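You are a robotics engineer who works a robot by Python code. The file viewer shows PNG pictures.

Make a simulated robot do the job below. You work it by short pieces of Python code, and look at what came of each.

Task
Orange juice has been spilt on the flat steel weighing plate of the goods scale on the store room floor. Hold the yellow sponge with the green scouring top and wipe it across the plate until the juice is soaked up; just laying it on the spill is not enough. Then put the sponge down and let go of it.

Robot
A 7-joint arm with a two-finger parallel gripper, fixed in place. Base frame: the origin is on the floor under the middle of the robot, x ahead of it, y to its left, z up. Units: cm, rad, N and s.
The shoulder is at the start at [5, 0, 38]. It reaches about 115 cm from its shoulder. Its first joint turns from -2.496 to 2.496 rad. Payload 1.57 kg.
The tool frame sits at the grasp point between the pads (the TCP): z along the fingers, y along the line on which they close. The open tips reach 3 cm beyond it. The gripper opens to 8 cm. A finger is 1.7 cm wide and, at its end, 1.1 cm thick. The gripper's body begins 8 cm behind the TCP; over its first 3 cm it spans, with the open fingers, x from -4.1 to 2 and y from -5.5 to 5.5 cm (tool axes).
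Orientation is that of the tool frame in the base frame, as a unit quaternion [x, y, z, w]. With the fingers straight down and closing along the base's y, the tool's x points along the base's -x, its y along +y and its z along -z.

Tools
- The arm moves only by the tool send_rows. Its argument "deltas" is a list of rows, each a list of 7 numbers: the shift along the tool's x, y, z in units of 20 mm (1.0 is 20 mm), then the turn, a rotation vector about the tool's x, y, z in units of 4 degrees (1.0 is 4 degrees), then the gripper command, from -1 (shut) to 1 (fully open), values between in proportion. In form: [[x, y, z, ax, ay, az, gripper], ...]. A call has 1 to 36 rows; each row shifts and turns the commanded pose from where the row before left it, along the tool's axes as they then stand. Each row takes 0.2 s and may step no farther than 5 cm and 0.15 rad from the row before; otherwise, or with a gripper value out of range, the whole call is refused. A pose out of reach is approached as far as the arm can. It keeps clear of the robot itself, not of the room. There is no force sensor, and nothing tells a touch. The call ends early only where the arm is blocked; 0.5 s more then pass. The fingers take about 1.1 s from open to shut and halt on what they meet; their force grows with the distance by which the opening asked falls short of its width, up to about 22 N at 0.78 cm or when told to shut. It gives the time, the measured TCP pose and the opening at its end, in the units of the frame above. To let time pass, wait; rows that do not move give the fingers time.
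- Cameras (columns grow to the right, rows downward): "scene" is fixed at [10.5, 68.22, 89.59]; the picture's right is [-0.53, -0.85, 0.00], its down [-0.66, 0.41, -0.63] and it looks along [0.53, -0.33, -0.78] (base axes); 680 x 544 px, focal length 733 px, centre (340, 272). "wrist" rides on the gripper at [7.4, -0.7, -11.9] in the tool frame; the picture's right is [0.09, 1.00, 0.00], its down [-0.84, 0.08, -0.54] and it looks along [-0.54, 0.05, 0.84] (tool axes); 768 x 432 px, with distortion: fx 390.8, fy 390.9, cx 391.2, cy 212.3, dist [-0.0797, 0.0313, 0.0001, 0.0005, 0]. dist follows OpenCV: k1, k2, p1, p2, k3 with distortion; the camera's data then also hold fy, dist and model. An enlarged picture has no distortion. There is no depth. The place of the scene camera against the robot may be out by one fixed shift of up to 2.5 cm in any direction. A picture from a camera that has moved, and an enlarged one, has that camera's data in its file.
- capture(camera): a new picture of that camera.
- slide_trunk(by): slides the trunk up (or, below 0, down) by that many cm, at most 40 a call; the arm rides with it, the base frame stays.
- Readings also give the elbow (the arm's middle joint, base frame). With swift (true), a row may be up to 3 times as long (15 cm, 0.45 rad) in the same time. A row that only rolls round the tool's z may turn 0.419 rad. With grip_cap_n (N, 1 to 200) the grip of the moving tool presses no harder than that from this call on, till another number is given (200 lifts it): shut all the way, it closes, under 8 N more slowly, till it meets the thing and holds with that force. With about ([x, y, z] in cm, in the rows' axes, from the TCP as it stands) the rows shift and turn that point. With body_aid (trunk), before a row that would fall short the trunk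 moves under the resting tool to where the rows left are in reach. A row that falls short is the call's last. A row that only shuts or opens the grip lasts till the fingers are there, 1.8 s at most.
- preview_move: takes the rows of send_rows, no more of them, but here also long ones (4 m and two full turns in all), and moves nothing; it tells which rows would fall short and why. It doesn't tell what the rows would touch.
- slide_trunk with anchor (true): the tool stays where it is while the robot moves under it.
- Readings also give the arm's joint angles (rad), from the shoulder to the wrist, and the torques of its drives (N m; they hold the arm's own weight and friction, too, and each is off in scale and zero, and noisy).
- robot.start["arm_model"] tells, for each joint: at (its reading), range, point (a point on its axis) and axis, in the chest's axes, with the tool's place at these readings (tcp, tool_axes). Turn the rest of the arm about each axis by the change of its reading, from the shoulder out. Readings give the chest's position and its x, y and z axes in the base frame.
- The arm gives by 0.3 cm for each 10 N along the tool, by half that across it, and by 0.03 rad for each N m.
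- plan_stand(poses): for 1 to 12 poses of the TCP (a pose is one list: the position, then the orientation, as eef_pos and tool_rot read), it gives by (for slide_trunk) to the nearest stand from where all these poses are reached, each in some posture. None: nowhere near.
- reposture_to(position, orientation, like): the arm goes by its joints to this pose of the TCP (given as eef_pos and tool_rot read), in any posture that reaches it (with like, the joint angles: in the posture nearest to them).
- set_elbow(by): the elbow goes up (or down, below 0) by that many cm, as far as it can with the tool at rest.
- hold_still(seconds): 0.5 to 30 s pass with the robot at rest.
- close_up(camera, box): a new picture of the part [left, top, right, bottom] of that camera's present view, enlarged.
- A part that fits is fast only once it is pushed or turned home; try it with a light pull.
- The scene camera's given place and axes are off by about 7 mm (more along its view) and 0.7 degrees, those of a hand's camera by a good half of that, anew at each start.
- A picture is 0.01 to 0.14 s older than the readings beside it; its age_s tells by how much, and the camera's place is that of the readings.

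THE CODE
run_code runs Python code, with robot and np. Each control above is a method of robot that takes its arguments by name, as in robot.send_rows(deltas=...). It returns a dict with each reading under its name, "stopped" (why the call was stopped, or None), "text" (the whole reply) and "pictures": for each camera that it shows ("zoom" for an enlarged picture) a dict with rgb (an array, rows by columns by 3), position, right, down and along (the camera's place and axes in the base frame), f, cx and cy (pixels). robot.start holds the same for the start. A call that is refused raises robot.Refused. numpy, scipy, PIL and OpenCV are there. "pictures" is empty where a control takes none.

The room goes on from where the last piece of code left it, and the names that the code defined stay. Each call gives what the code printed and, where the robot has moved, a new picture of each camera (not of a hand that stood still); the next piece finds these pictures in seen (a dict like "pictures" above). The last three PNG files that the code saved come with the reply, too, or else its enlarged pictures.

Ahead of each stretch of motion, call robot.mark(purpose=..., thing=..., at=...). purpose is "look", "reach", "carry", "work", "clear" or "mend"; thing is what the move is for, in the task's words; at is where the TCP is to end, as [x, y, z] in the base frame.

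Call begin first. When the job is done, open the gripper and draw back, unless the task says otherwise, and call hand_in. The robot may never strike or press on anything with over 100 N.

Request:
begin()

```text
The code runs in /workdir/runs/start0.
time: 0.0
eef_pos: [60.83, 11.54, 40.55]
tool_rot: [0.0, 1.0, -0.001, -0.001]
grip_width: 7.99
joint angles: [-0.246, 0.216, 0.04, 0.36, -0.075, 0.349, 0.234]
joint torques: [0.93, -17.81, -0.39, -4.09, -0.07, -0.21, -0.17]
elbow: [42.22, 7.18, 81.53]
trunk travel left (down, up): [-10.0, 11.0]
chest position: [0.03, 0.1, 46.49]
chest axes: [[1.0, 0.0, -0.0022], [0.0, 1.0, -0.0016], [0.0022, 0.0016, 1.0]]
at 0 s; pictures: scene, wrist
```

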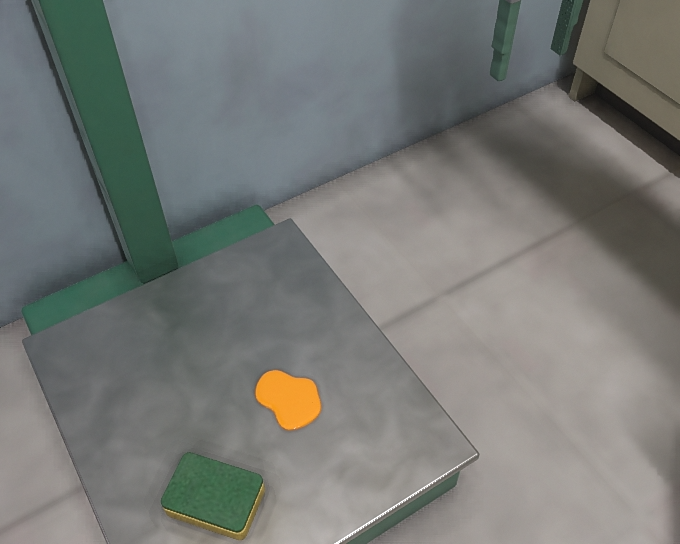

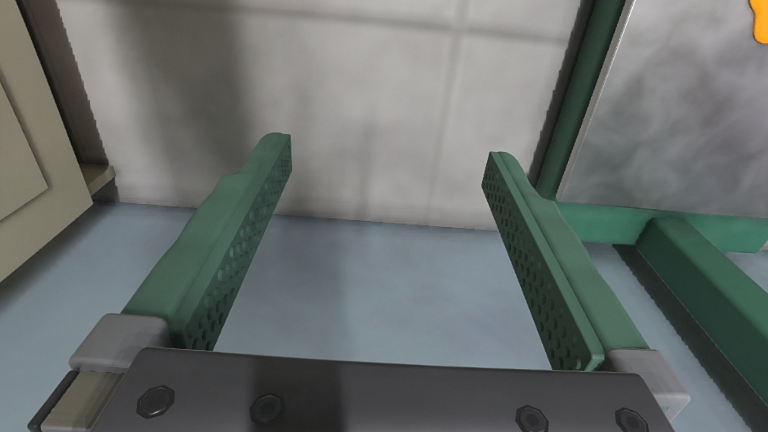

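```python
s=robot.start
for k,v in s.items():
    if k!='pictures': print(k, v)
for c,p in s['pictures'].items():
    print(c,{k:v for k,v in p.items() if k!='rgb'})
r=robot.close_up(camera='scene',box=[140,340,380,544])
print({k:v for k,v in r['pictures']['zoom'].items() if k!='rgb'})
```

```text
stopped None
text time: 0.0
eef_pos: [60.83, 11.54, 40.55]
tool_rot: [0.0, 1.0, -0.001, -0.001]
grip_width: 7.99
joint angles: [-0.246, 0.216, 0.04, 0.36, -0.075, 0.349, 0.234]
joint torques: [0.93, -17.81, -0.39, -4.09, -0.07, -0.21, -0.17]
elbow: [42.22, 7.18, 81.53]
trunk travel left (down, up): [-10.0, 11.0]
chest position: [0.03, 0.1, 46.49]
chest axes: [[1.0, 0.0, -0.0022], [0.0, 1.0, -0.0016], [0.0022, 0.0016, 1.0]]
time 0.0
eef_pos [60.83, 11.54, 40.55]
tool_rot [0.0, 1.0, -0.001, -0.001]
grip_width 7.99
joint angles [-0.246, 0.216, 0.04, 0.36, -0.075, 0.349, 0.234]
joint torques [0.93, -17.81, -0.39, -4.09, -0.07, -0.21, -0.17]
elbow [42.22, 7.18, 81.53]
trunk travel left (down, up) [-10.0, 11.0]
chest position [0.03, 0.1, 46.49]
chest axes [[1.0, 0.0, -0.0022], [0.0, 1.0, -0.0016], [0.0022, 0.0016, 1.0]]
arm_model {'at': [-0.24539, 0.21729, 0.04102, 0.35989, -0.07487, 0.34959, 0.23318], 'range': [[-2.46091, 2.46091], [-0.41888, 0.64577], [-0.62832, 0.62832], [-0.29671, 0.64577], [-2.86234, 2.86234], [-0.68068, 0.68068], [-3.00197, 3.00197]], 'point': [[4.91, -0.06, -8.46], [9.31, 1.02, 13.61], [17.82, 2.84, 25.07], [42.09, 6.99, 34.88], [48.17, 8.44, 31.32], [60.46, 11.37, 15.95], [60.48, 11.38, 9.95]], 'axis': [[0.0022, 0.0016, -1.0], [-0.729, 2.9101, 0.0029], [1.5453, 0.3883, -1.2089], [-0.7768, 3.9149, 0.2645], [0.8451, 0.2011, -0.4954], [-0.6927, 2.9189, 0.0036], [0.0035, 0.0021, -1.0]], 'slides': [False, False, False, False, False, False, False], 'tcp': [60.53,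 11.42, -5.55], 'tool_axes': [[-1.0, 0.0002, -0.0035], [0.0002, 1.0, 0.0021], [0.0035, 0.0021, -1.0]]}
scene {'position': array([10.5 , 68.22, 89.59]), 'right': array([-0.5302, -0.8479,  0.    ]), 'down': array([-0.6604,  0.4129, -0.6272]), 'along': array([ 0.5318, -0.3325, -0.7789]), 'f': 733.0, 'cx': 340.0, 'cy': 272.0, 'age_s': 0.079}
wrist {'position': array([53.39, 10.91, 52.41]), 'right': array([-9.070e-02,  9.959e-01,  5.000e-04]), 'down': array([0.8367, 0.076 , 0.5425]), 'along': array([ 0.5402,  0.0496, -0.8401]), 'f': 390.8, 'cx': 391.2, 'cy': 212.3, 'fy': 390.9, 'dist': array([-0.0797,  0.0313,  0.0001,  0.0005,  0.    ]), 'model': 'radial', 'age_s': 0.025}
{'position': array([10.5 , 68.22, 89.59]), 'right': array([-0.5302, -0.8479,  0.    ]), 'down': array([-0.6604,  0.4129, -0.6272]), 'along': array([ 0.5318, -0.3325, -0.7789]), 'f': 1954.6, 'cx': 553.3, 'cy': -181.3, 'age_s': 0.079}
at 0 s; pictures: 002_zoom.png
```

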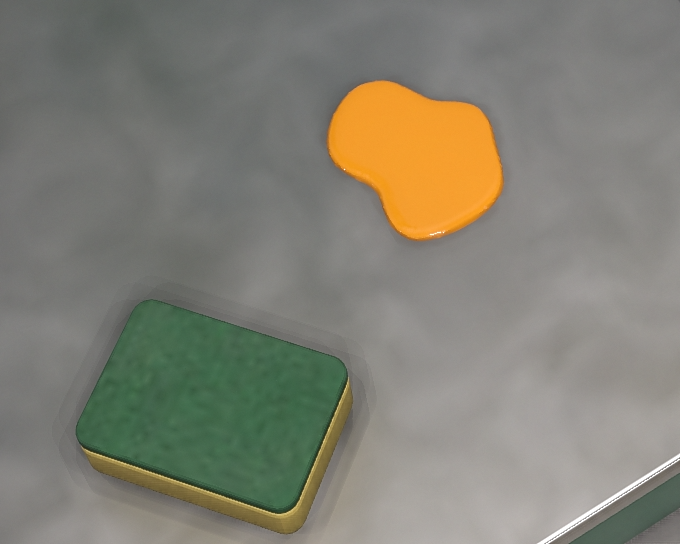

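```python
import cv2
from PIL import Image
from scipy.spatial.transform import Rotation as R
def ray(p,u,v):
    if 'dist' in p and p.get('dist') is not None:
        K=np.array([[p['f'],0,p['cx']],[0,p.get('fy',p['f']),p['cy']],[0,0,1]])
        x,y=cv2.undistortPoints(np.array([[[u,v]]],float),K,np.array(p['dist']))[0,0]
    else:
        x=(u-p['cx'])/p['f']; y=(v-p['cy'])/p['f']
    d=np.array(p['along'])+x*np.array(p['right'])+y*np.array(p['down'])
    return np.array(p['position'],float), d/np.linalg.norm(d)
def onz(p,u,v,z):
    o,d=ray(p,u,v); return o+d*(z-o[2])/d[2]
def tri(*rs):
    A=np.zeros((3,3));b=np.zeros(3)
    for o,d in rs:
        M=np.eye(3)-np.outer(d,d);A+=M;b+=M@o
    x=np.linalg.solve(A,b)
    return x,[np.linalg.norm(np.cross(x-o,d)) for o,d in rs]
def proj(p,X):
    v=np.array(X)-p['position']; x=v@p['right']/(v@p['along']); y=v@p['down']/(v@p['along'])
    if p.get('dist') is not None:
        k1,k2,p1,p2,k3=p['dist']; r2=x*x+y*y; s=1+k1*r2+k2*r2*r2
        x,y=x*s+2*p1*x*y+p2*(r2+2*x*x), y*s+p1*(r2+2*y*y)+2*p2*x*y
    return np.array([p['cx']+p['f']*x,p['cy']+p.get('fy',p['f'])*y])
S0=robot.start['pictures']['scene'];W0=robot.start['pictures']['wrist']
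z1=robot.close_up(camera='scene',box=[220,170,340,266])['pictures']['zoom']
z2=robot.close_up(camera='wrist',box=[500,130,768,280])['pictures']['zoom']
z3=robot.close_up(camera='wrist',box=[568,0,768,112])['pictures']['zoom']
print(tri(ray(S0,291,219),ray(W0,556,200)))
```

```text
(array([77.49303236, 34.78075098,  9.34133283]), [np.float64(0.2258859994489326), np.float64(0.22588599944892684)])
at 0 s; pictures: 003_zoom.png, 004_zoom.png, 005_zoom.png
```

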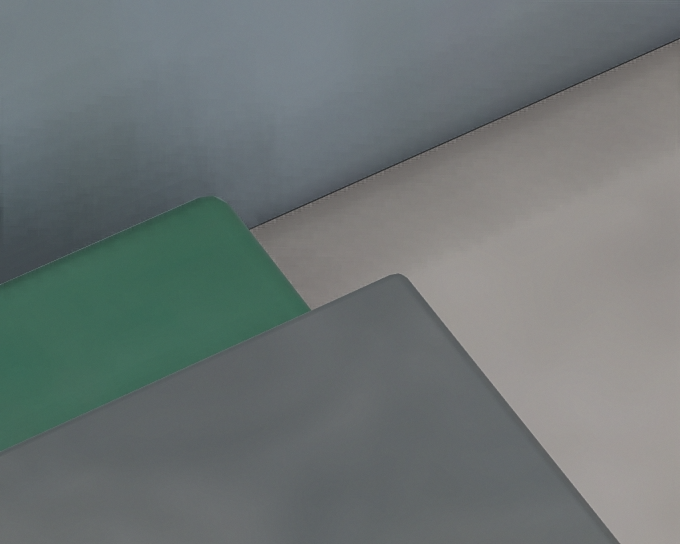

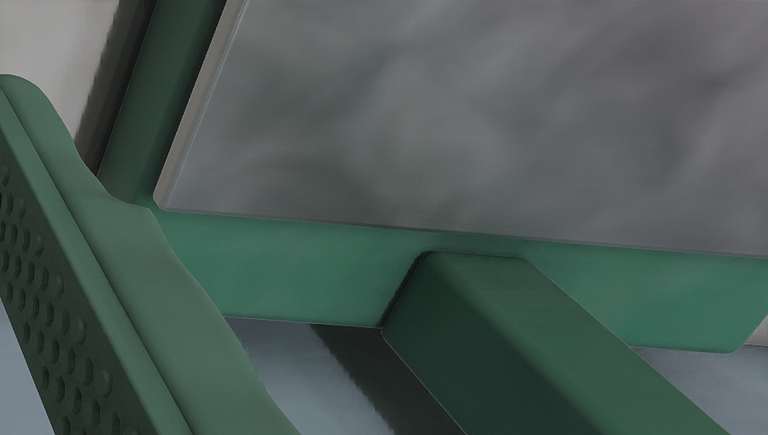

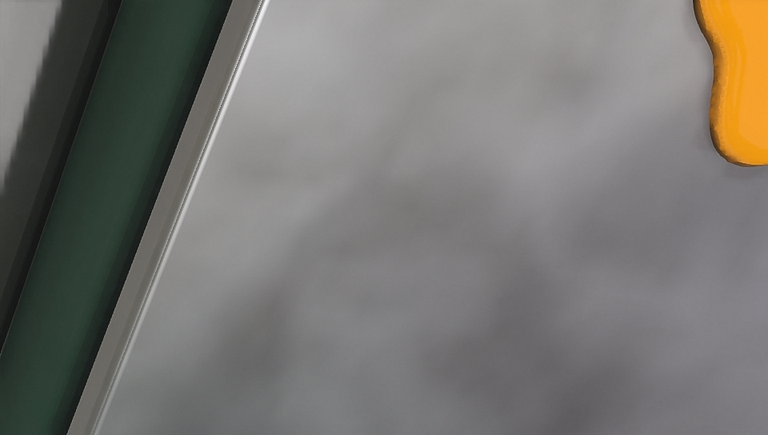

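```python
print(tri(ray(z1,400,274),ray(z2,166,211)))
for z in (9.5,11):
    print('z',z)
    for n,uv in dict(c1=(291,219),c2=(479,455),c3=(23,340),edge=(337,544),edge2=(106,544),juice=(290,400),colL=(142,284),colR=(178,267)).items(): print(n,onz(S0,*uv,z).round(1))
    for n,uv in dict(a=(187,451),b=(266,475),c=(243,535),d=(159,503)).items(): print(n,onz(S0,*uv,z+3).round(1))
    print('wrist',onz(z2,166,211,z),onz(z3,270,0,z),onz(z3,720,155,z),onz(z2,430,251,z),onz(z2,522,257,z))
print('wall scene',onz(S0,270,208,0),onz(S0,556,83,0),onz(S0,0,326,0))
print('wall wrist',onz(W0,120,202,0),onz(W0,300,217,0),onz(W0,490,230,0))
print('joint',onz(S0,445,296,0),onz(S0,385,327,0),onz(S0,660,180,0),onz(W0,460,27,0),onz(W0,560,41,0),onz(W0,200,5,0))
for y in (-4,4):
    print(proj(S0,[60.83,11.54+y*1.12,37.55]))
z4=robot.close_up(camera='scene',box=[470,0,600,104])['pictures']['zoom']
z5=robot.close_up(camera='scene',box=[150,440,280,544])['pictures']['zoom']
```

```text
(array([77.28095139, 35.03099544,  9.97177323]), [np.float64(0.09140264737736944), np.float64(0.09140264737735994)])
z 9.5
c1 [77.6 34.8  9.5]
c2 [33.3 34.8  9.5]
c3 [77.5 75.2  9.5]
edge [33.4 54.3  9.5]
edge2 [46.6 75.5  9.5]
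juice [51.3 50.   9.5]
colL [77.9 58.4  9.5]
colR [78.1 52.9  9.5]
a [50.3 63.7 12.5]
b [43.1 57.5 12.5]
c [38.5 62.7 12.5]
d [46.4 68.8 12.5]
wrist [77.44396983 35.24849423  9.5       ] [53.42923138 35.48611938  9.5       ] [55.94873603 49.8814416   9.5       ] [78.5136596  48.93035978  9.5       ] [78.44500184 53.61800007  9.5       ]
z 11
c1 [76.4 35.5 11. ]
c2 [32.9 35.4 11. ]
c3 [76.2 75.  11. ]
edge [32.9 54.6 11. ]
edge2 [45.9 75.3 11. ]
juice [50.5 50.3 11. ]
colL [76.6 58.6 11. ]
colR [76.8 53.2 11. ]
a [49.5 63.8 14. ]
b [42.4 57.7 14. ]
c [38.  62.8 14. ]
d [45.7 68.8 14. ]
wrist [76.60311794 34.39769625 11.        ] [53.42785997 34.62701476 11.        ] [55.85929058 48.51912134 11.        ] [77.63541468 47.60128638 11.        ] [77.56915698 52.12506135 11.        ]
wall scene [89.69217177 32.64090124  0.        ] [ 89.73448901 -31.76967298   0.        ] [89.66354764 78.12405357  0.        ]
wall wrist [ 8.90842670e+01 -3.00146713e+01  7.10542736e-15] [ 8.93225384e+01 -5.93250005e-01 -7.10542736e-15] [89.08208122 30.58366561  0.        ]
joint [ 5.91623729e+01  1.88614386e+01 -1.42108547e-14] [59.27760103 29.86888192  0.        ] [ 59.53447646 -28.31856206   0.        ] [59.08012806 20.0137631   0.        ] [59.35130981 33.00556769  0.        ] [ 59.19741248 -11.99466202   0.        ]
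[550.54924119  55.77304011]
[492.17806264  80.19674232]
at 0 s; pictures: 006_zoom.png, 007_zoom.png
```

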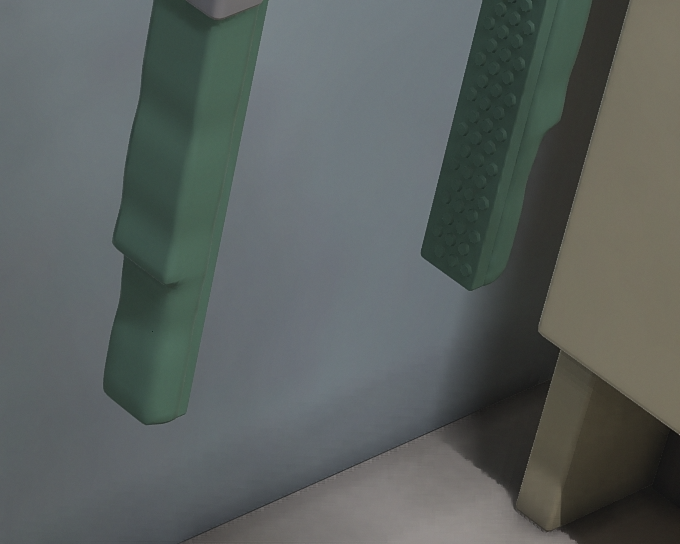

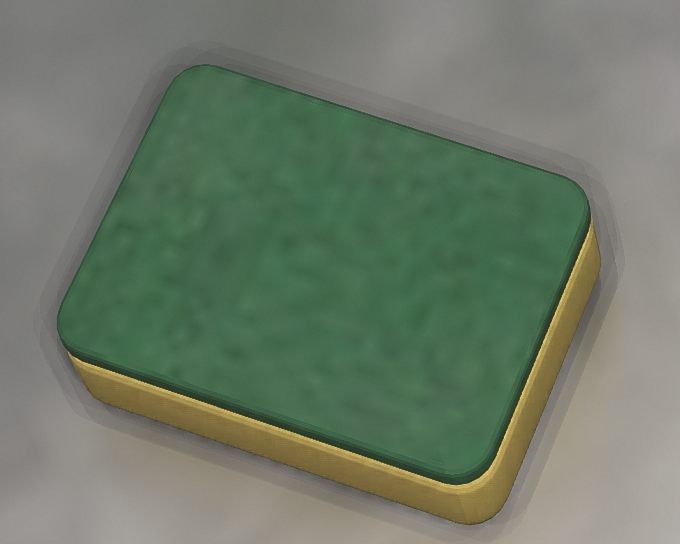

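```python
for z in (13.0,):
    P={n:[onz(z5,*uv,z) for uv in e] for n,e in dict(far=[(215,65),(570,177)],near=[(75,351),(440,473)],left=[(172,82),(60,308)],right=[(587,225),(493,458)]).items()}
    for n,(a,b) in P.items(): print(n,a.round(2),b.round(2),np.degrees(np.arctan2(*(b-a)[[1,0]])))
    th=np.radians(39);e1=np.array([np.cos(th),np.sin(th),0]);e2=np.array([-np.sin(th),np.cos(th),0])
    w=[np.mean(P[n],0)@e2 for n in('far','near')];l=[np.mean(P[n],0)@e1 for n in('left','right')]
    print(w,l,np.diff(w),np.diff(l),np.mean(w)*e2+np.mean(l)*e1)
    a=onz(z5,300,427,z)
    for zz in (9,9.5,10,10.5): print(zz,onz(z5,300,468,zz)@e2, a@e2)

def Rdown(yaw):
    c,s=np.cos(yaw),np.sin(yaw)
    return R.from_matrix(np.array([[-c,-s,0],[-s,c,0],[0,0,-1]]).T)
cur=[np.array(robot.start['eef_pos'],float),R.from_quat(robot.start['tool_rot'])]
def rows_from(poses,grips,start=None):
    p,r=start or cur; out=[]
    for (q,s),g in zip(poses,grips):
        d=r.inv().apply(q-p)/2.0; w=(r.inv()*s).as_rotvec()/np.radians(4)
        out.append([*map(float,d),*map(float,w),float(g)]); p,r=q,s
    return out
def ease(n):
    t=np.arange(1,n+1)/n
    return 0.5-0.5*np.cos(np.pi*t)
def line(p1,r1,n,start=None):
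    p,r=start or cur; w=(r.inv()*r1).as_rotvec()
    return [(p+(np.array(p1)-p)*s, r*R.from_rotvec(w*s)) for s in ease(n)]
def go(poses,grips,**kw):
    if np.isscalar(grips): grips=[grips]*len(poses)
    res=robot.send_rows(deltas=rows_from(poses,grips),**kw)
    cur[0],cur[1]=poses[-1]
    print(res['text']); print('cmd',cur[0].round(2),cur[1].as_quat().round(4))
    return res
ps=line([44.4,64,23],Rdown(np.radians(39)),22)
print(robot.preview_move(deltas=rows_from(ps,[1]*22))['text'])
ps2=ps+[(np.array(q,float),Rdown(np.radians(39))) for q in ([44.4,64,13.5],[51,51,13.5],[56,42,13.5],[60,52,13.5],[44,48,13.5])]
print(robot.preview_move(deltas=rows_from(ps2,[1]*27))['text'])
```

```text
far [49.64 63.41 13.  ] [43.38 58.15 13.  ] -139.97453401048676
near [45.43 68.47 13.  ] [39.26 63.28 13.  ] -139.9914230753293
left [49.77 64.35 13.  ] [46.43 68.36 13.  ] 129.74989438322564
right [42.26 58.35 13.  ] [38.97 62.25 13.  ] 130.21240450421573
[np.float64(17.966172071601562), np.float64(24.544133140431516)] [np.float64(79.1416353464593), np.float64(69.51185446134839)] [6.57796107] [-9.62978089] [44.38642868 63.29369218  0.        ]
9 24.189189506649925 24.541585456060442
9.5 24.32704683310434 24.541585456060442
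10 24.464904159558742 24.541585456060442
10.5 24.602761486013154 24.541585456060442
every row is in reach
every row is in reach
at 0 s; pictures: scene, wrist
```

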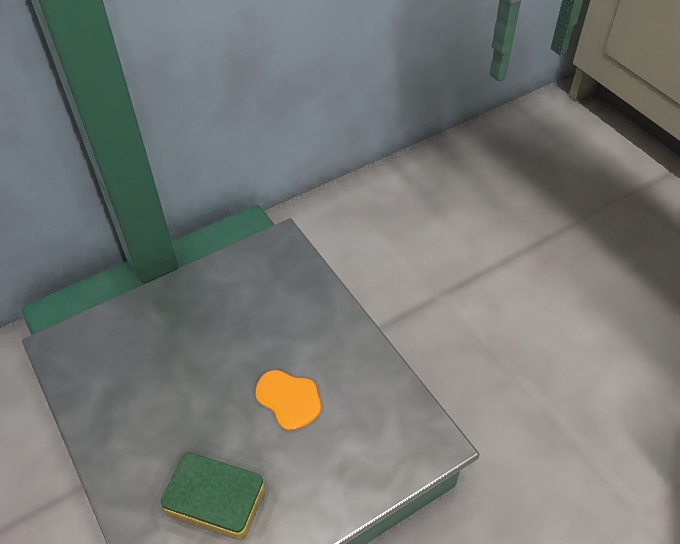

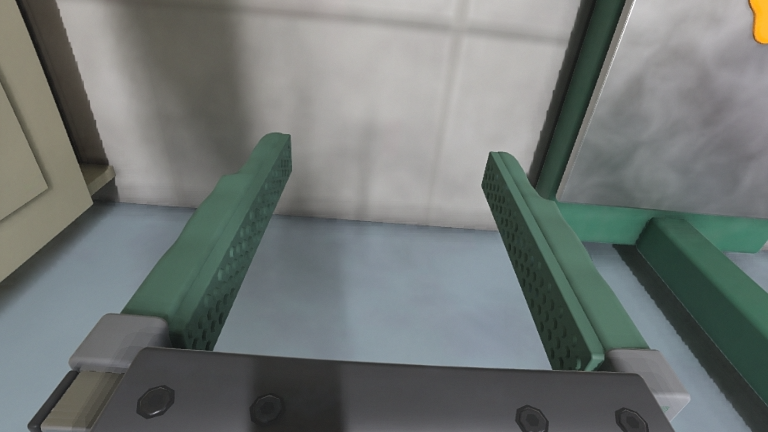

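```python
robot.mark(purpose='reach',thing='yellow sponge with the green scouring top',at=[44.3,64,22])
ps=line([44.3,64,22],Rdown(np.radians(40)),22)
res=go(ps,1)
```

```text
time: 5.5
eef_pos: [44.19, 63.91, 22.2]
tool_rot: [-0.34, 0.94, -0.001, 0.001]
grip_width: 7.99
joint angles: [-0.747, 0.515, -0.187, 0.035, 0.007, 0.483, 0.424]
joint torques: [0.64, -23.09, 0.77, -4.24, -0.13, -0.17, -0.15]
elbow: [34.21, 43.26, 55.87]
joints allow a turn about the tool's z of: [2.793, -3.316]
trunk travel left (down, up): [-10.0, 11.0]
chest position: [0.09, 0.19, 46.41]
chest axes: [[1.0, 0.0, -0.0017], [0.0, 1.0, -0.0043], [0.0017, 0.0043, 1.0]]
cmd [44.3 64.  22. ] [-0.342   0.9397  0.      0.    ]
at 6 s; pictures: scene, wrist
```

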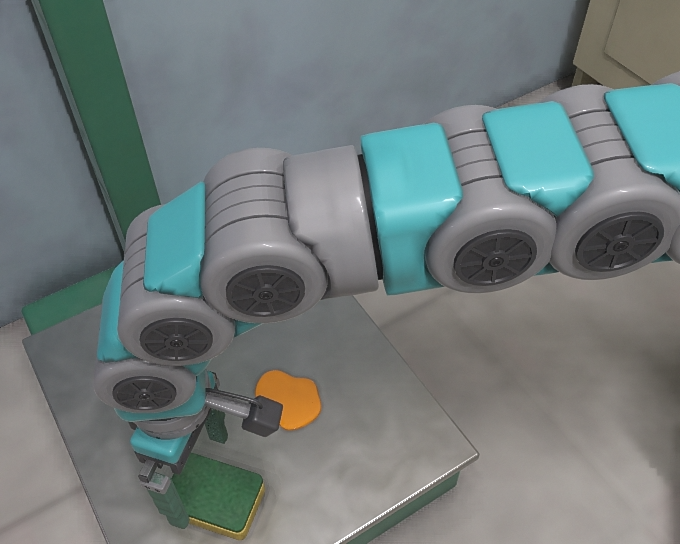

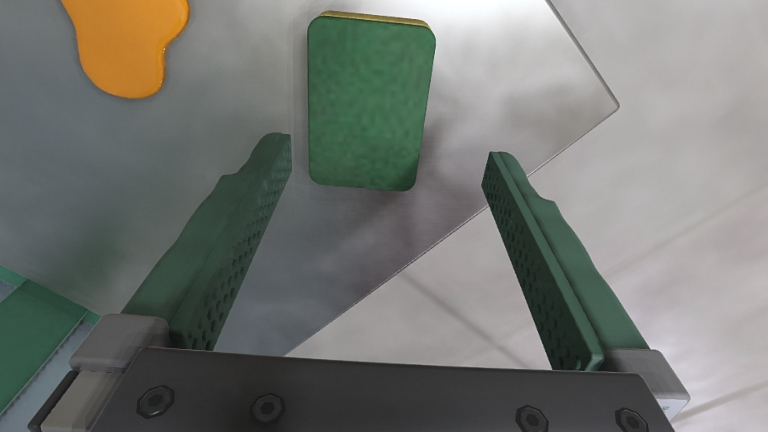

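```python
W1=seen['wrist'];S1=seen['scene']
print({k:v for k,v in W1.items() if k!='rgb'})
w1=robot.close_up(camera='wrist',box=[180,0,560,214])['pictures']['zoom']
w2=robot.close_up(camera='wrist',box=[20,0,240,124])['pictures']['zoom']
s2=robot.close_up(camera='scene',box=[130,400,310,544])['pictures']['zoom']
for w in (w1,w2): print({k:v for k,v in w.items() if k!='rgb'})
```

```text
{'position': array([38.94, 58.58, 34.06]), 'right': array([-0.7093,  0.7049, -0.0017]), 'down': array([0.5914, 0.5965, 0.5425]), 'along': array([ 0.3835,  0.3839, -0.84  ]), 'f': 390.8, 'cx': 391.2, 'cy': 212.3, 'fy': 390.9, 'dist': array([-0.0797,  0.0313,  0.0001,  0.0005,  0.    ]), 'model': 'radial', 'age_s': 0.028}
{'position': array([38.94, 58.58, 34.06]), 'right': array([-0.7093,  0.7049, -0.0017]), 'down': array([0.5914, 0.5965, 0.5425]), 'along': array([ 0.3835,  0.3839, -0.84  ]), 'f': 761.4, 'cx': 428.3, 'cy': 430.9, 'age_s': 0.028}
{'position': array([38.94, 58.58, 34.06]), 'right': array([-0.7093,  0.7049, -0.0017]), 'down': array([0.5914, 0.5965, 0.5425]), 'along': array([ 0.3835,  0.3839, -0.84  ]), 'f': 1260.6, 'cx': 1263.6, 'cy': 723.3, 'age_s': 0.028}
at 6 s; pictures: 013_zoom.png, 014_zoom.png, 015_zoom.png
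```

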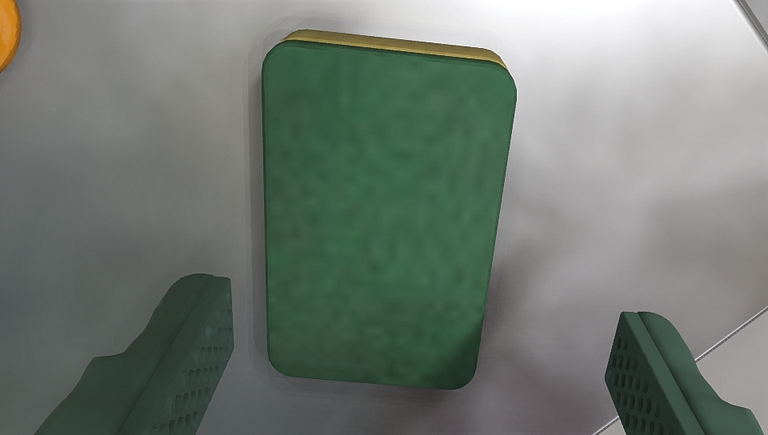

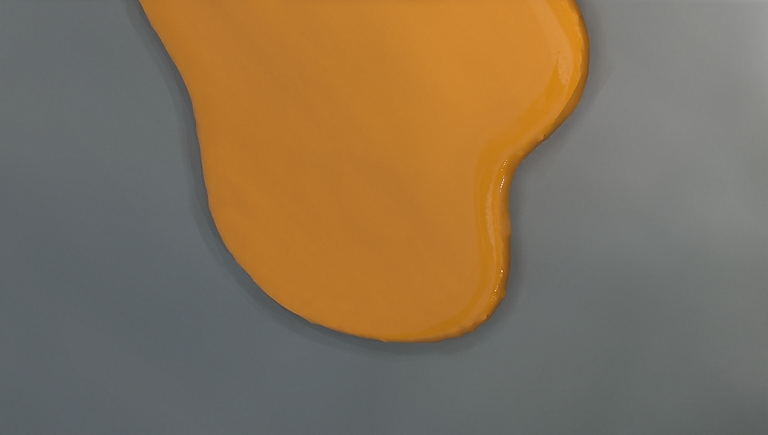

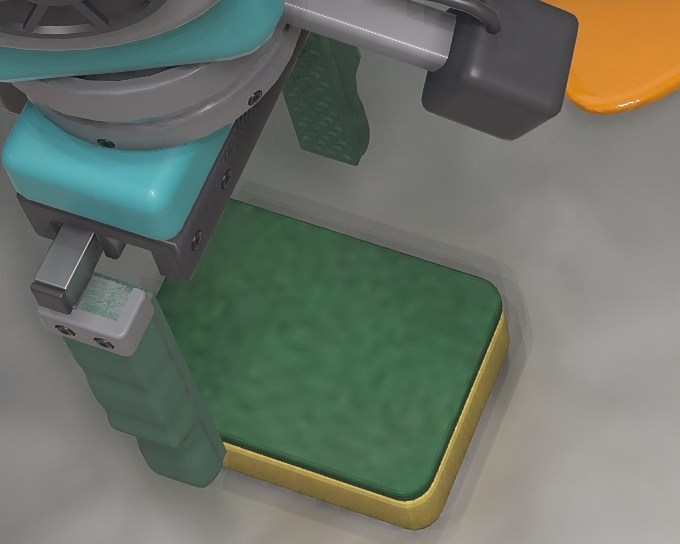

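```python
th=np.radians(40);e1=np.array([np.cos(th),np.sin(th),0]);e2=np.array([-np.sin(th),np.cos(th),0])
tcp=np.array(res['eef_pos']); print('tcp e1,e2',tcp@e1,tcp@e2)
for z in (12,12.5,13.0,13.5):
    P={n:[onz(w1,*uv,z) for uv in e] for n,e in dict(l=[(262,80),(267,350)],r=[(516,100),(476,368)],near=[(305,42),(490,61)],far=[(295,377),(445,389)]).items()}
    w=[np.mean(P[n],0)@e2 for n in('l','r')];l=[np.mean(P[n],0)@e1 for n in('near','far')]
    print(z,[round(np.degrees(np.arctan2(*(b-a)[[1,0]])),1) for a,b in P.values()],np.round(w,2),np.round(l,2),np.diff(w),np.diff(l),(np.mean(w)*e2+np.mean(l)*e1).round(2),np.mean(w))
    print('  bottom near',[ (zz,round(onz(w1,400,38,zz)@e1,2)) for zz in (9,9.5,10,10.5)])
# finger tips in wrist picture
Rt=R.from_quat(res['tool_rot'])
for y in (-4,4):
    for x in (-.85,.85):
        X=tcp+Rt.apply([x,y,3]); print(x,y,proj(w1,X).round(0),proj(s2,X).round(0))
# plate edges
for z in (9,9.5,10,10.5,11):
    print(z,'W1 corner',onz(W1,619,106,z).round(2),'edge',onz(W1,286,356,z).round(2),onz(W1,548,0,z).round(2),'W0',onz(z2,166,211,z).round(2),'S',onz(S0,479,455,z).round(2),onz(S0,23,340,z).round(2),
      'juice W1',onz(w2,205,190,z).round(2),onz(w2,400,340,z).round(2))
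```

```text
tcp e1,e2 74.93206007649435 20.553115887685717
12 [np.float64(39.6), np.float64(39.6), np.float64(129.9), np.float64(130.0)] [15.66 22.46] [70.02 79.97] [6.80065473] [9.95850772] [45.2 62.8  0. ] 19.057489650168293
  bottom near [(9, np.float64(70.0)), (9.5, np.float64(69.95)), (10, np.float64(69.9)), (10.5, np.float64(69.85))]
12.5 [np.float64(39.6), np.float64(39.6), np.float64(129.9), np.float64(130.0)] [15.75 22.4 ] [69.96 79.69] [6.64651478] [9.73279358] [45.06 62.71  0.  ] 19.0753329028099
  bottom near [(9, np.float64(70.0)), (9.5, np.float64(69.95)), (10, np.float64(69.9)), (10.5, np.float64(69.85))]
13.0 [np.float64(39.6), np.float64(39.6), np.float64(129.9), np.float64(130.0)] [15.85 22.34] [69.9  79.41] [6.49237483] [9.50707945] [44.92 62.61  0.  ] 19.09317615545151
  bottom near [(9, np.float64(70.0)), (9.5, np.float64(69.95)), (10, np.float64(69.9)), (10.5, np.float64(69.85))]
13.5 [np.float64(39.6), np.float64(39.6), np.float64(129.9), np.float64(130.0)] [15.94 22.28] [69.84 79.12] [6.33823487] [9.28136531] [44.77 62.52  0.  ] 19.111019408093114
  bottom near [(9, np.float64(70.0)), (9.5, np.float64(69.95)), (10, np.float64(69.9)), (10.5, np.float64(69.85))]
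-0.85 -4 [246. 368.] [296. 128.]
0.85 -4 [244. 297.] [353. 145.]
-0.85 4 [603. 398.] [167. 396.]
0.85 4 [621. 329.] [227. 416.]
9 W1 corner [33.71 74.72  9.  ] edge [70.36 74.86  9.  ] [33.65 66.05  9.  ] W0 [77.72 35.53  9.  ] S [33.45 34.6   9.  ] [77.88 75.2   9.  ] juice W1 [56.04 47.78  9.  ] [56.16 51.58  9.  ]
9.5 W1 corner [33.81 74.4   9.5 ] edge [69.73 74.54  9.5 ] [33.76 65.9   9.5 ] W0 [77.44 35.25  9.5 ] S [33.31 34.81  9.5 ] [77.46 75.16  9.5 ] juice W1 [55.7  47.99  9.5 ] [55.81 51.72  9.5 ]
10 W1 corner [33.91 74.08 10.  ] edge [69.1  74.21 10.  ] [33.86 65.75 10.  ] W0 [77.16 34.96 10.  ] S [33.16 35.02 10.  ] [77.04 75.11 10.  ] juice W1 [55.36 48.21 10.  ] [55.47 51.86 10.  ]
10.5 W1 corner [34.02 73.76 10.5 ] edge [68.48 73.89 10.5 ] [33.97 65.6  10.5 ] W0 [76.88 34.68 10.5 ] S [33.02 35.23 10.5 ] [76.62 75.07 10.5 ] juice W1 [55.02 48.42 10.5 ] [55.13 52.   10.5 ]
11 W1 corner [34.12 73.44 11.  ] edge [67.85 73.56 11.  ] [34.07 65.45 11.  ] W0 [76.6 34.4 11. ] S [32.88 35.44 11.  ] [76.2  75.03 11.  ] juice W1 [54.68 48.64 11.  ] [54.78 52.14 11.  ]
at 6 s; pictures: none, as the robot has not moved
```

```python
from scipy.optimize import least_squares
T0=(np.array(robot.start['eef_pos']),R.from_quat(robot.start['tool_rot']));T1=(tcp,Rt)
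def adj(p,dp,dr):
    q=dict(p);r=R.from_rotvec(dr);q['position']=p['position']+dp
    for k in('right','down','along'):q[k]=r.apply(p[k])
    return q
def cams(x):
    sc=lambda p:adj(p,x[0:3],x[3:6])
    wr=lambda p,T:adj(p,T[1].apply(x[6:9]),T[1].apply(x[9:12]))
    return sc,wr
def resid(x):
    sc,wr=cams(x)
    zp,zs,x0,x1,y0,y1,c1,c2,L,Wd,th,half,tip,xw,xj,yj=x[12:]
    a1=np.array([np.cos(th),np.sin(th),0]);a2=np.array([-np.sin(th),np.cos(th),0])
    r=list(x[0:3]/1.5)+list(x[3:6]/0.009)+list(x[6:9]/0.3)+list(x[9:12]/0.005)+[(tip-3)/0.15,(half-4.1)/.15]
    def pt(p,uv,X,s): r.extend((proj(p,X)-uv)/s)
    def ln(p,uv,z,ax,val,s): r.append((onz(p,*uv,z)@ax-val)/s)
    F=lambda T,xx,yy:T[0]+T[1].apply([xx*.85,yy*half,tip])
    W=wr(w1,T1)
    pt(W,(231,278),F(T1,1,-1),4);pt(W,(234,350),F(T1,-1,-1),4);pt(W,(622,312),F(T1,1,1),4);pt(W,(605,380),F(T1,-1,1),4)
    pt(sc(s2),(357,165),F(T1,1,-1),5);pt(sc(s2),(300,148),F(T1,-1,-1),5);pt(sc(s2),(226,455),F(T1,1,1),6)
    pt(sc(z4),(471,290),F(T0,1,-1),8);pt(sc(z4),(421,255),F(T0,-1,-1),8);pt(sc(z4),(186,413),F(T0,1,1),8)
    ex=np.array([1,0,0]);ey=np.array([0,1,0])
    for p,uv,X in ((sc(z1),(400,272),(x1,y0)),(wr(z2,T0),(163,211),(x1,y0)),(sc(S0),(480,455),(x0,y0)),(sc(S0),(22,340),(x1,y1)),(wr(W1,T1),(620,106),(x0,y1))):
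        ln(p,uv,zp,ex,X[0],.2);ln(p,uv,zp,ey,X[1],.2)
    ln(sc(S0),(337,544),zp,ex,x0,.2);ln(sc(S0),(106,544),zp,ey,y1,.2);ln(wr(W1,T1),(286,356),zp,ey,y1,.2);ln(wr(W1,T1),(548,0),zp,ex,x0,.2);ln(wr(z3,T0),(263,0),zp,ey,y0,.2)
    for p,E in ((W,dict(l=[(262,80),(267,350)],r=[(516,100),(476,368)],near=[(305,42),(490,61)],far=[(295,377),(445,389)])),
                (sc(z5),dict(l=[(215,65),(570,177)],r=[(75,352),(440,475)],far=[(172,82),(60,308)],near=[(587,225),(493,458)]))):
        for n,(ax,val) in dict(l=(a2,c2-Wd/2),r=(a2,c2+Wd/2),near=(a1,c1-L/2),far=(a1,c1+L/2)).items():
            for uv in E[n]: ln(p,uv,zs,ax,val,.06)
    for uv in ((270,208),(556,83),(0,326)): ln(sc(S0),uv,0,ex,xw,.3)
    for uv in ((120,202),(300,217),(490,230)): ln(wr(W0,T0),uv,0,ex,xw,.3)
    for uv in ((445,296),(385,327),(660,180)): ln(sc(S0),uv,0,ex,xj,.4)
    for uv in ((460,27),(560,41),(200,5)): ln(wr(W0,T0),uv,0,ex,xj,.4)
    return np.array(r)
x=np.r_[np.zeros(12),10,12.7,33.5,77,35,75,75.2,19.1,9.7,6.6,.7,4.1,3,89.5,59.3,20]
sol=least_squares(resid,x);x=sol.x
sd=np.sqrt(np.diag(np.linalg.pinv(sol.jac.T@sol.jac)))
print(x[:12].round(3))
for n,v,s_ in zip('zp,zs,x0,x1,y0,y1,c1,c2,L,Wd,th,half,tip,xw,xj,yj'.split(','),x[12:],sd[12:]):print(n,round(v,3),round(s_,3))
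print(sol.fun.round(1))
zp,zs,x0,x1,y0,y1,c1,c2,L,Wd,th=x[12:23]
a1=np.array([np.cos(th),np.sin(th),0]);a2=np.array([-np.sin(th),np.cos(th),0]);C=c1*a1+c2*a2;print('centre',C)
sc,wr=cams(x)
def juice(p):
    h=cv2.cvtColor(np.ascontiguousarray(p['rgb']).astype(np.uint8),cv2.COLOR_RGB2HSV)
    return ((h[...,0]>8)&(h[...,0]<21)&(h[...,1]>150)&(h[...,2]>110)).astype(np.uint8)
m=juice(S0);cs,_=cv2.findContours(m,cv2.RETR_EXTERNAL,cv2.CHAIN_APPROX_NONE);c=max(cs,key=len)[:,0]
J=np.array([onz(sc(S0),u,v,zp+.1) for u,v in c]);print(J.min(0),J.max(0),J.mean(0),(J@a1).min(),(J@a1).max(),(J@a2).min(),(J@a2).max())
```

```text
[ 1.282e+00 -5.180e-01 -1.480e+00  2.000e-03 -2.000e-03 -2.000e-03
 -3.660e-01  1.380e-01 -2.000e-03 -1.000e-03 -2.000e-03 -1.000e-03]
zp 9.919 0.279
zs 13.106 0.265
x0 34.1 0.125
x1 77.615 0.271
y0 35.148 0.138
y1 74.712 0.164
c1 74.965 0.141
c2 19.564 0.372
L 9.46 0.082
Wd 6.468 0.062
th 0.694 0.005
half 4.105 0.047
tip 3.001 0.136
xw 89.754 0.279
xj 59.757 0.223
yj 2714.69 0.0
[ 0.9 -0.3 -1.   0.3 -0.2 -0.2 -1.2  0.5 -0.  -0.1 -0.5 -0.2  0.   0.
 -0.2 -0.3 -0.   0.1  0.1 -0.1 -0.1  0.4 -0.1  0.2 -0.3  0.  -0.3 -0.1
  0.2  0.3 -0.1 -0.1  0.1  0.2  0.2 -0.2  0.5 -0.2 -0.2 -0.  -0.7 -0.3
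 -0.2 -0.7  0.6  0.9  0.1 -0.2  0.5  0.2 -0.2  0.  -0.2 -0.  -0.3  0.3
 -0.   0.1 -0.1  0.   0.1  0.4 -0.1 -0.2 -0.   0.2 -0.5  0.7 -0.3  0.4
 -0.4 -0.2  0.2  0.4 -0.5  0.2 -0.1]
centre [45.1078363  62.99067581  0.        ]
[47.90533647 46.35982452 10.01925423] [56.58110661 53.34352343 10.01925423] [52.01420545 50.0152022  10.01925423] 67.84895110185366 76.36920316046933 1.9689781677522804 9.115076047135485
at 6 s; pictures: none, as the robot has not moved
```

```python
robot.mark(purpose='reach',thing='yellow sponge with the green scouring top',at=[45.1,63.0,14.1])
Rg=Rdown(np.radians(39.8))
p0=cur[0].copy();pg=np.array([45.2,63.08,13.95]);n=8
ps=[]
for i,s in enumerate(ease(n)):
    sl=min(1,s/0.55); sl=sl*(2-sl)
    ps.append((np.r_[p0[:2]+(pg-p0)[:2]*sl,p0[2]+(pg-p0)[2]*s],Rg))
res=go(ps,1)
```

```text
time: 7.6
eef_pos: [45.01, 62.9, 14.03]
tool_rot: [-0.34, 0.94, -0.001, 0.001]
grip_width: 7.99
joint angles: [-0.749, 0.567, -0.175, 0.017, -0.047, 0.457, 0.41]
joint torques: [1.4, -22.1, -0.7, -4.82, -0.01, -0.03, -0.14]
elbow: [34.69, 43.18, 49.4]
joints allow a turn about the tool's z of: [2.793, -3.316]
trunk travel left (down, up): [-10.0, 11.0]
chest position: [0.09, 0.19, 46.41]
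chest axes: [[1.0, 0.0, -0.0018], [0.0, 1.0, -0.0044], [0.0018, 0.0044, 1.0]]
cmd [45.2  63.08 13.95] [-0.3404  0.9403  0.      0.    ]
at 8 s; pictures: scene, wrist
```

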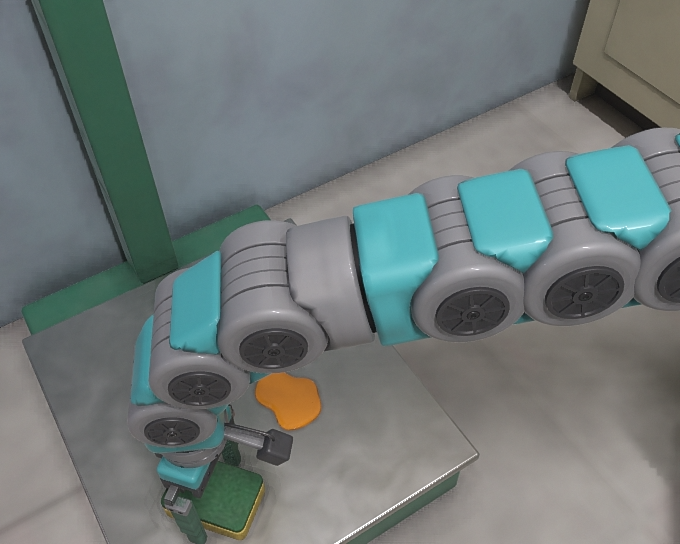

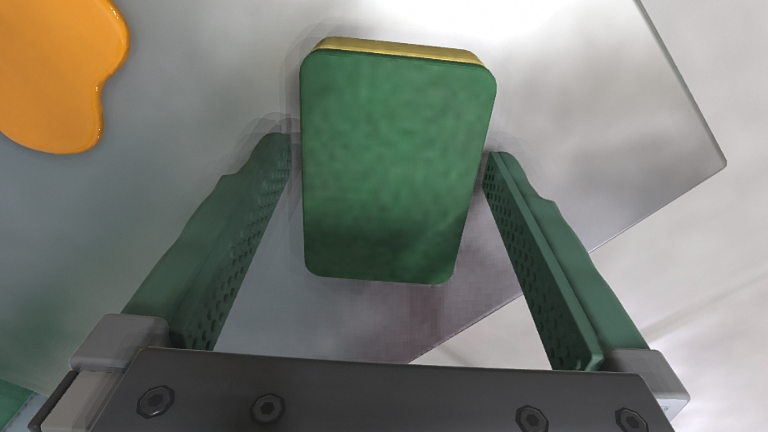

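```python
W2=seen['wrist'];T2=(np.array(res['eef_pos']),R.from_quat(res['tool_rot']))
for n,a,b in (('corner',(619,106),(726,165)),('juice notch',(165,50),(102,88))):
    print(n,tri(ray(wr(W1,T1),*a),ray(wr(W2,T2),*b)))
w3=robot.close_up(camera='wrist',box=[160,20,640,290])['pictures']['zoom']
s3=robot.close_up(camera='scene',box=[150,448,270,544])['pictures']['zoom']
for sx in(-1,1):
  for sy in (-1,1):
    X=C+a1*sx*L/2+a2*sy*Wd/2+[0,0,zs];print(proj(wr(w3,T2),X).round())
print(onz(wr(W2,T2),726,165,zp),x0,y1)
print(res['joint torques'])
```

```text
corner (array([34.28201968, 74.5099041 , 10.05697852]), [np.float64(0.16280019353905184), np.float64(0.16280019353904956)])
juice notch (array([51.93345223, 52.33072639,  9.47263271]), [np.float64(0.13301755821201747), np.float64(0.13301755821203284)])
[221.  36.]
[546.  70.]
[234. 401.]
[462. 417.]
[34.38159823 74.71865492  9.91925423] 34.10000764046564 74.71208345635833
[1.4, -22.1, -0.7, -4.82, -0.01, -0.03, -0.14]
at 8 s; pictures: 018_zoom.png, 019_zoom.png
```

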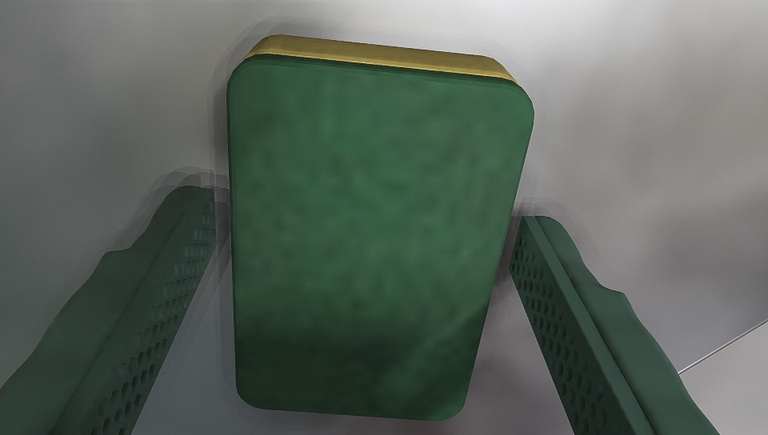

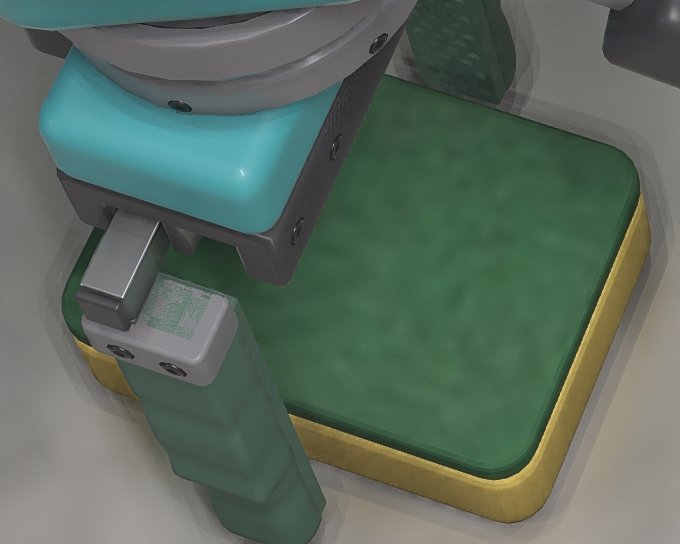

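```python
robot.mark(purpose='reach',thing='yellow sponge with the green scouring top',at=[45.0,62.9,14.0])
res=go([(cur[0].copy(),cur[1])],-1)
```

```text
time: 11.0
eef_pos: [45.04, 63.07, 14.29]
tool_rot: [-0.34, 0.941, 0.0, -0.001]
grip_width: 2.23
joint angles: [-0.749, 0.571, -0.175, 0.012, -0.047, 0.463, 0.407]
joint torques: [0.57, -20.37, -0.57, 4.2, -0.15, -1.23, -0.18]
elbow: [35.38, 42.94, 49.32]
joints allow a turn about the tool's z of: [2.793, -3.316]
trunk travel left (down, up): [-10.0, 11.0]
chest position: [0.08, 0.18, 46.42]
chest axes: [[1.0, 0.0, -0.0016], [0.0, 1.0, -0.0041], [0.0016, 0.0041, 1.0]]
cmd [45.2  63.08 13.95] [-0.3404  0.9403  0.      0.    ]
at 11 s; pictures: scene, wrist
```

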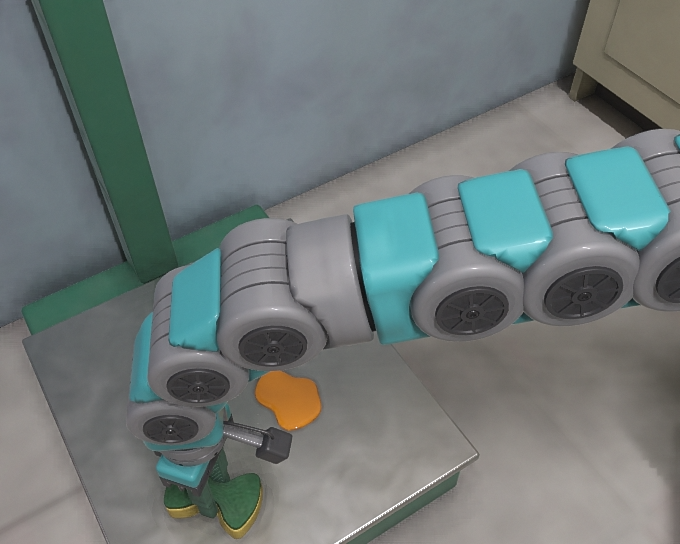

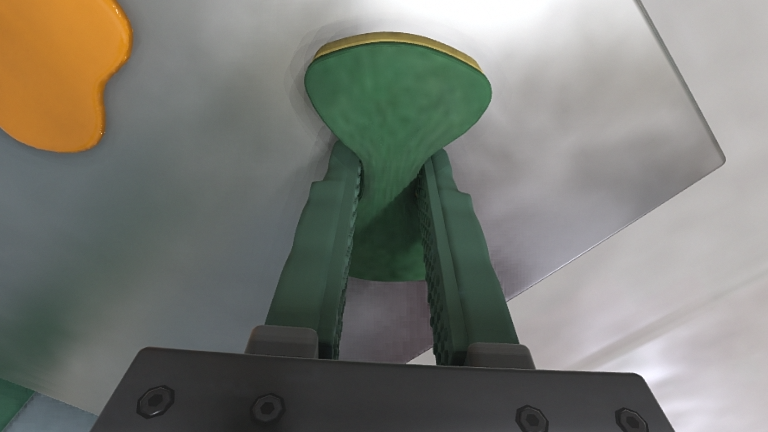

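```python
w4=robot.close_up(camera='wrist',box=[160,20,640,290])['pictures']['zoom']
s4=robot.close_up(camera='scene',box=[150,448,270,544])['pictures']['zoom']
```

```text
at 11 s; pictures: 022_zoom.png, 023_zoom.png
```

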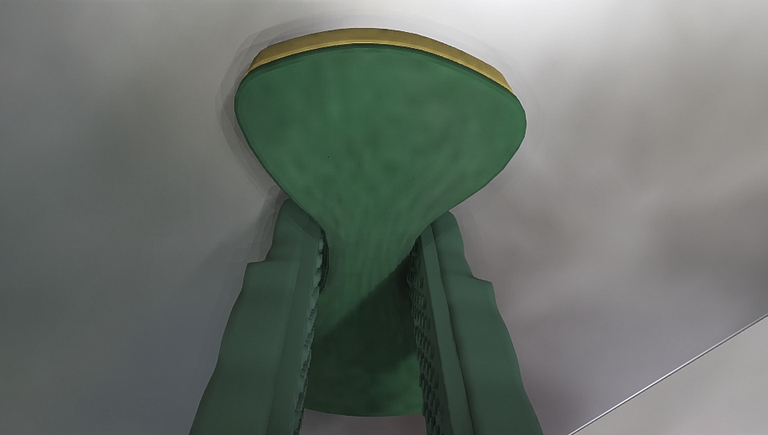

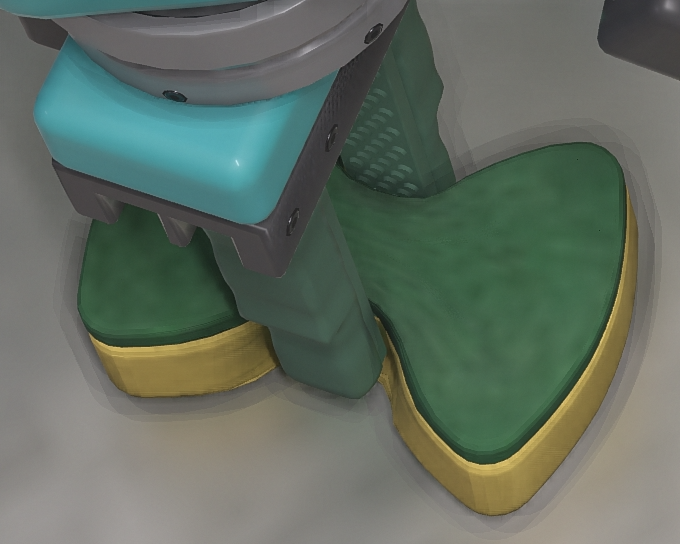

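```python
robot.mark(purpose='mend',thing='yellow sponge with the green scouring top',at=[45.0,62.9,14.0])
G=0.0
res=go([(cur[0].copy(),cur[1])],G)
w4=robot.close_up(camera='wrist',box=[160,20,640,290])['pictures']['zoom']
s4=robot.close_up(camera='scene',box=[150,448,270,544])['pictures']['zoom']
```

```text
time: 12.3
eef_pos: [45.12, 63.02, 14.13]
tool_rot: [-0.34, 0.941, 0.001, -0.001]
grip_width: 4.27
joint angles: [-0.747, 0.571, -0.175, 0.012, -0.047, 0.461, 0.407]
joint torques: [1.16, -20.3, 0.01, -2.69, -0.04, 0.25, -0.17]
elbow: [34.92, 43.01, 49.31]
joints allow a turn about the tool's z of: [2.793, -3.316]
trunk travel left (down, up): [-10.0, 11.0]
chest position: [0.09, 0.19, 46.41]
chest axes: [[1.0, 0.0, -0.0017], [0.0, 1.0, -0.0042], [0.0017, 0.0042, 1.0]]
cmd [45.2  63.08 13.95] [-0.3404  0.9403  0.      0.    ]
at 12 s; pictures: scene, wrist, 025_zoom.png, 026_zoom.png
```

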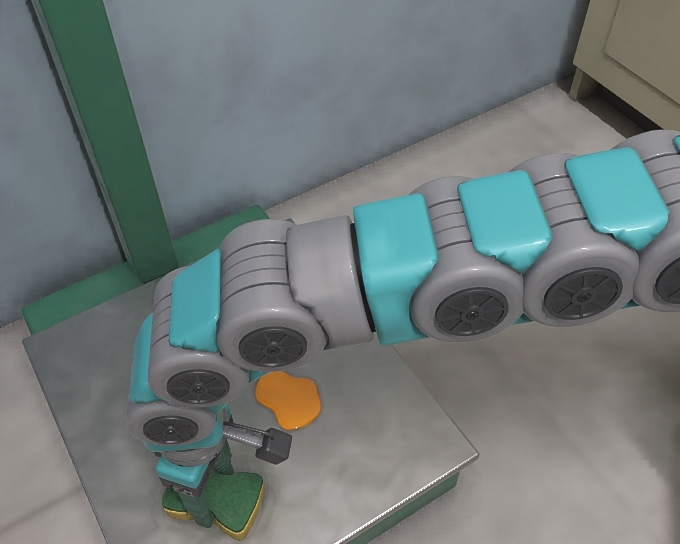

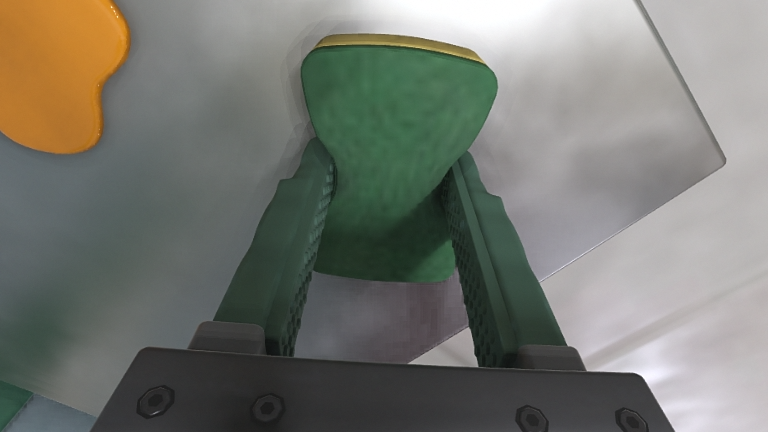

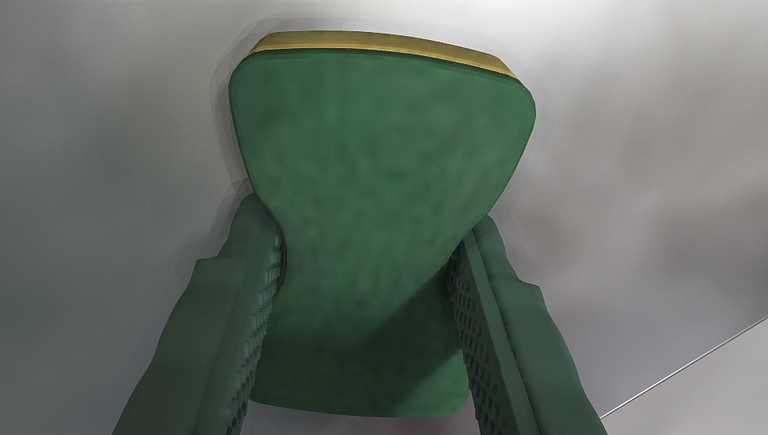

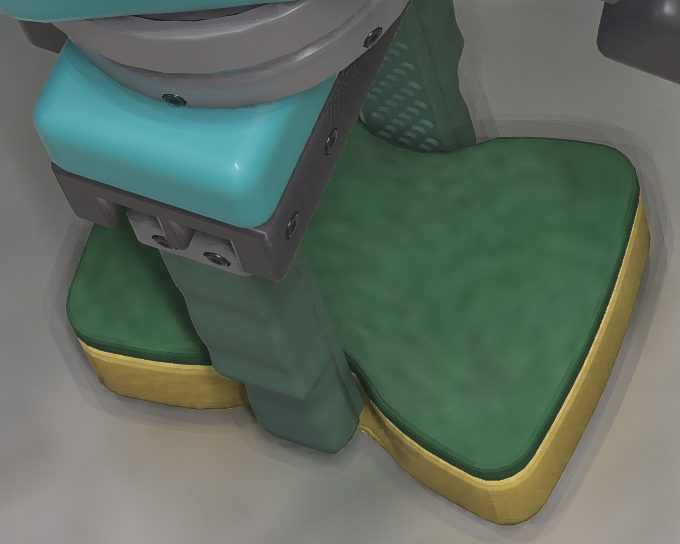

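```python
def P(u,v,z): return u*a1+v*a2+np.array([0,0,z])
u0,v0=cur[0]@a1,cur[0]@a2;z0=cur[0][2];ZW=13.78
def sm(t): t=np.clip(t,0,1);return t*t*(3-2*t)
def trap(n,k=3):
    v=np.minimum(1,np.minimum(np.arange(1,n+1),np.arange(n,0,-1))/(k+.5));return np.cumsum(v)/v.sum()
ps=[]
for s in trap(22):
    v=v0+(-3.0-v0)*s
    ps.append((P(u0+(72.25-u0)*sm((v0-v)/7.5),v,z0+(ZW-z0)*sm((v0-v)/4)),Rg))
robot.mark(purpose='work',thing='wipe the orange juice off the weighing plate with the sponge',at=ps[-1][0].round(1).tolist())
res=go(ps,G)
```

```text
time: 17.2
eef_pos: [57.27, 43.99, 14.05]
tool_rot: [-0.341, 0.94, 0.002, -0.001]
grip_width: 4.27
joint angles: [-0.538, 0.471, -0.119, 0.195, 0.051, 0.312, 0.049]
joint torques: [1.13, -18.75, 1.37, -1.07, -0.45, -0.12, -0.13]
elbow: [44.12, 31.99, 56.09]
joints allow a turn about the tool's z of: [3.142, -3.142]
trunk travel left (down, up): [-10.0, 11.0]
chest position: [0.04, 0.19, 47.42]
chest axes: [[1.0, 0.0, -0.0023], [0.0, 1.0, -0.0033], [0.0023, 0.0033, 1.0]]
cmd [57.45 43.91 13.78] [-0.3404  0.9403  0.      0.    ]
at 17 s; pictures: scene, wrist
```

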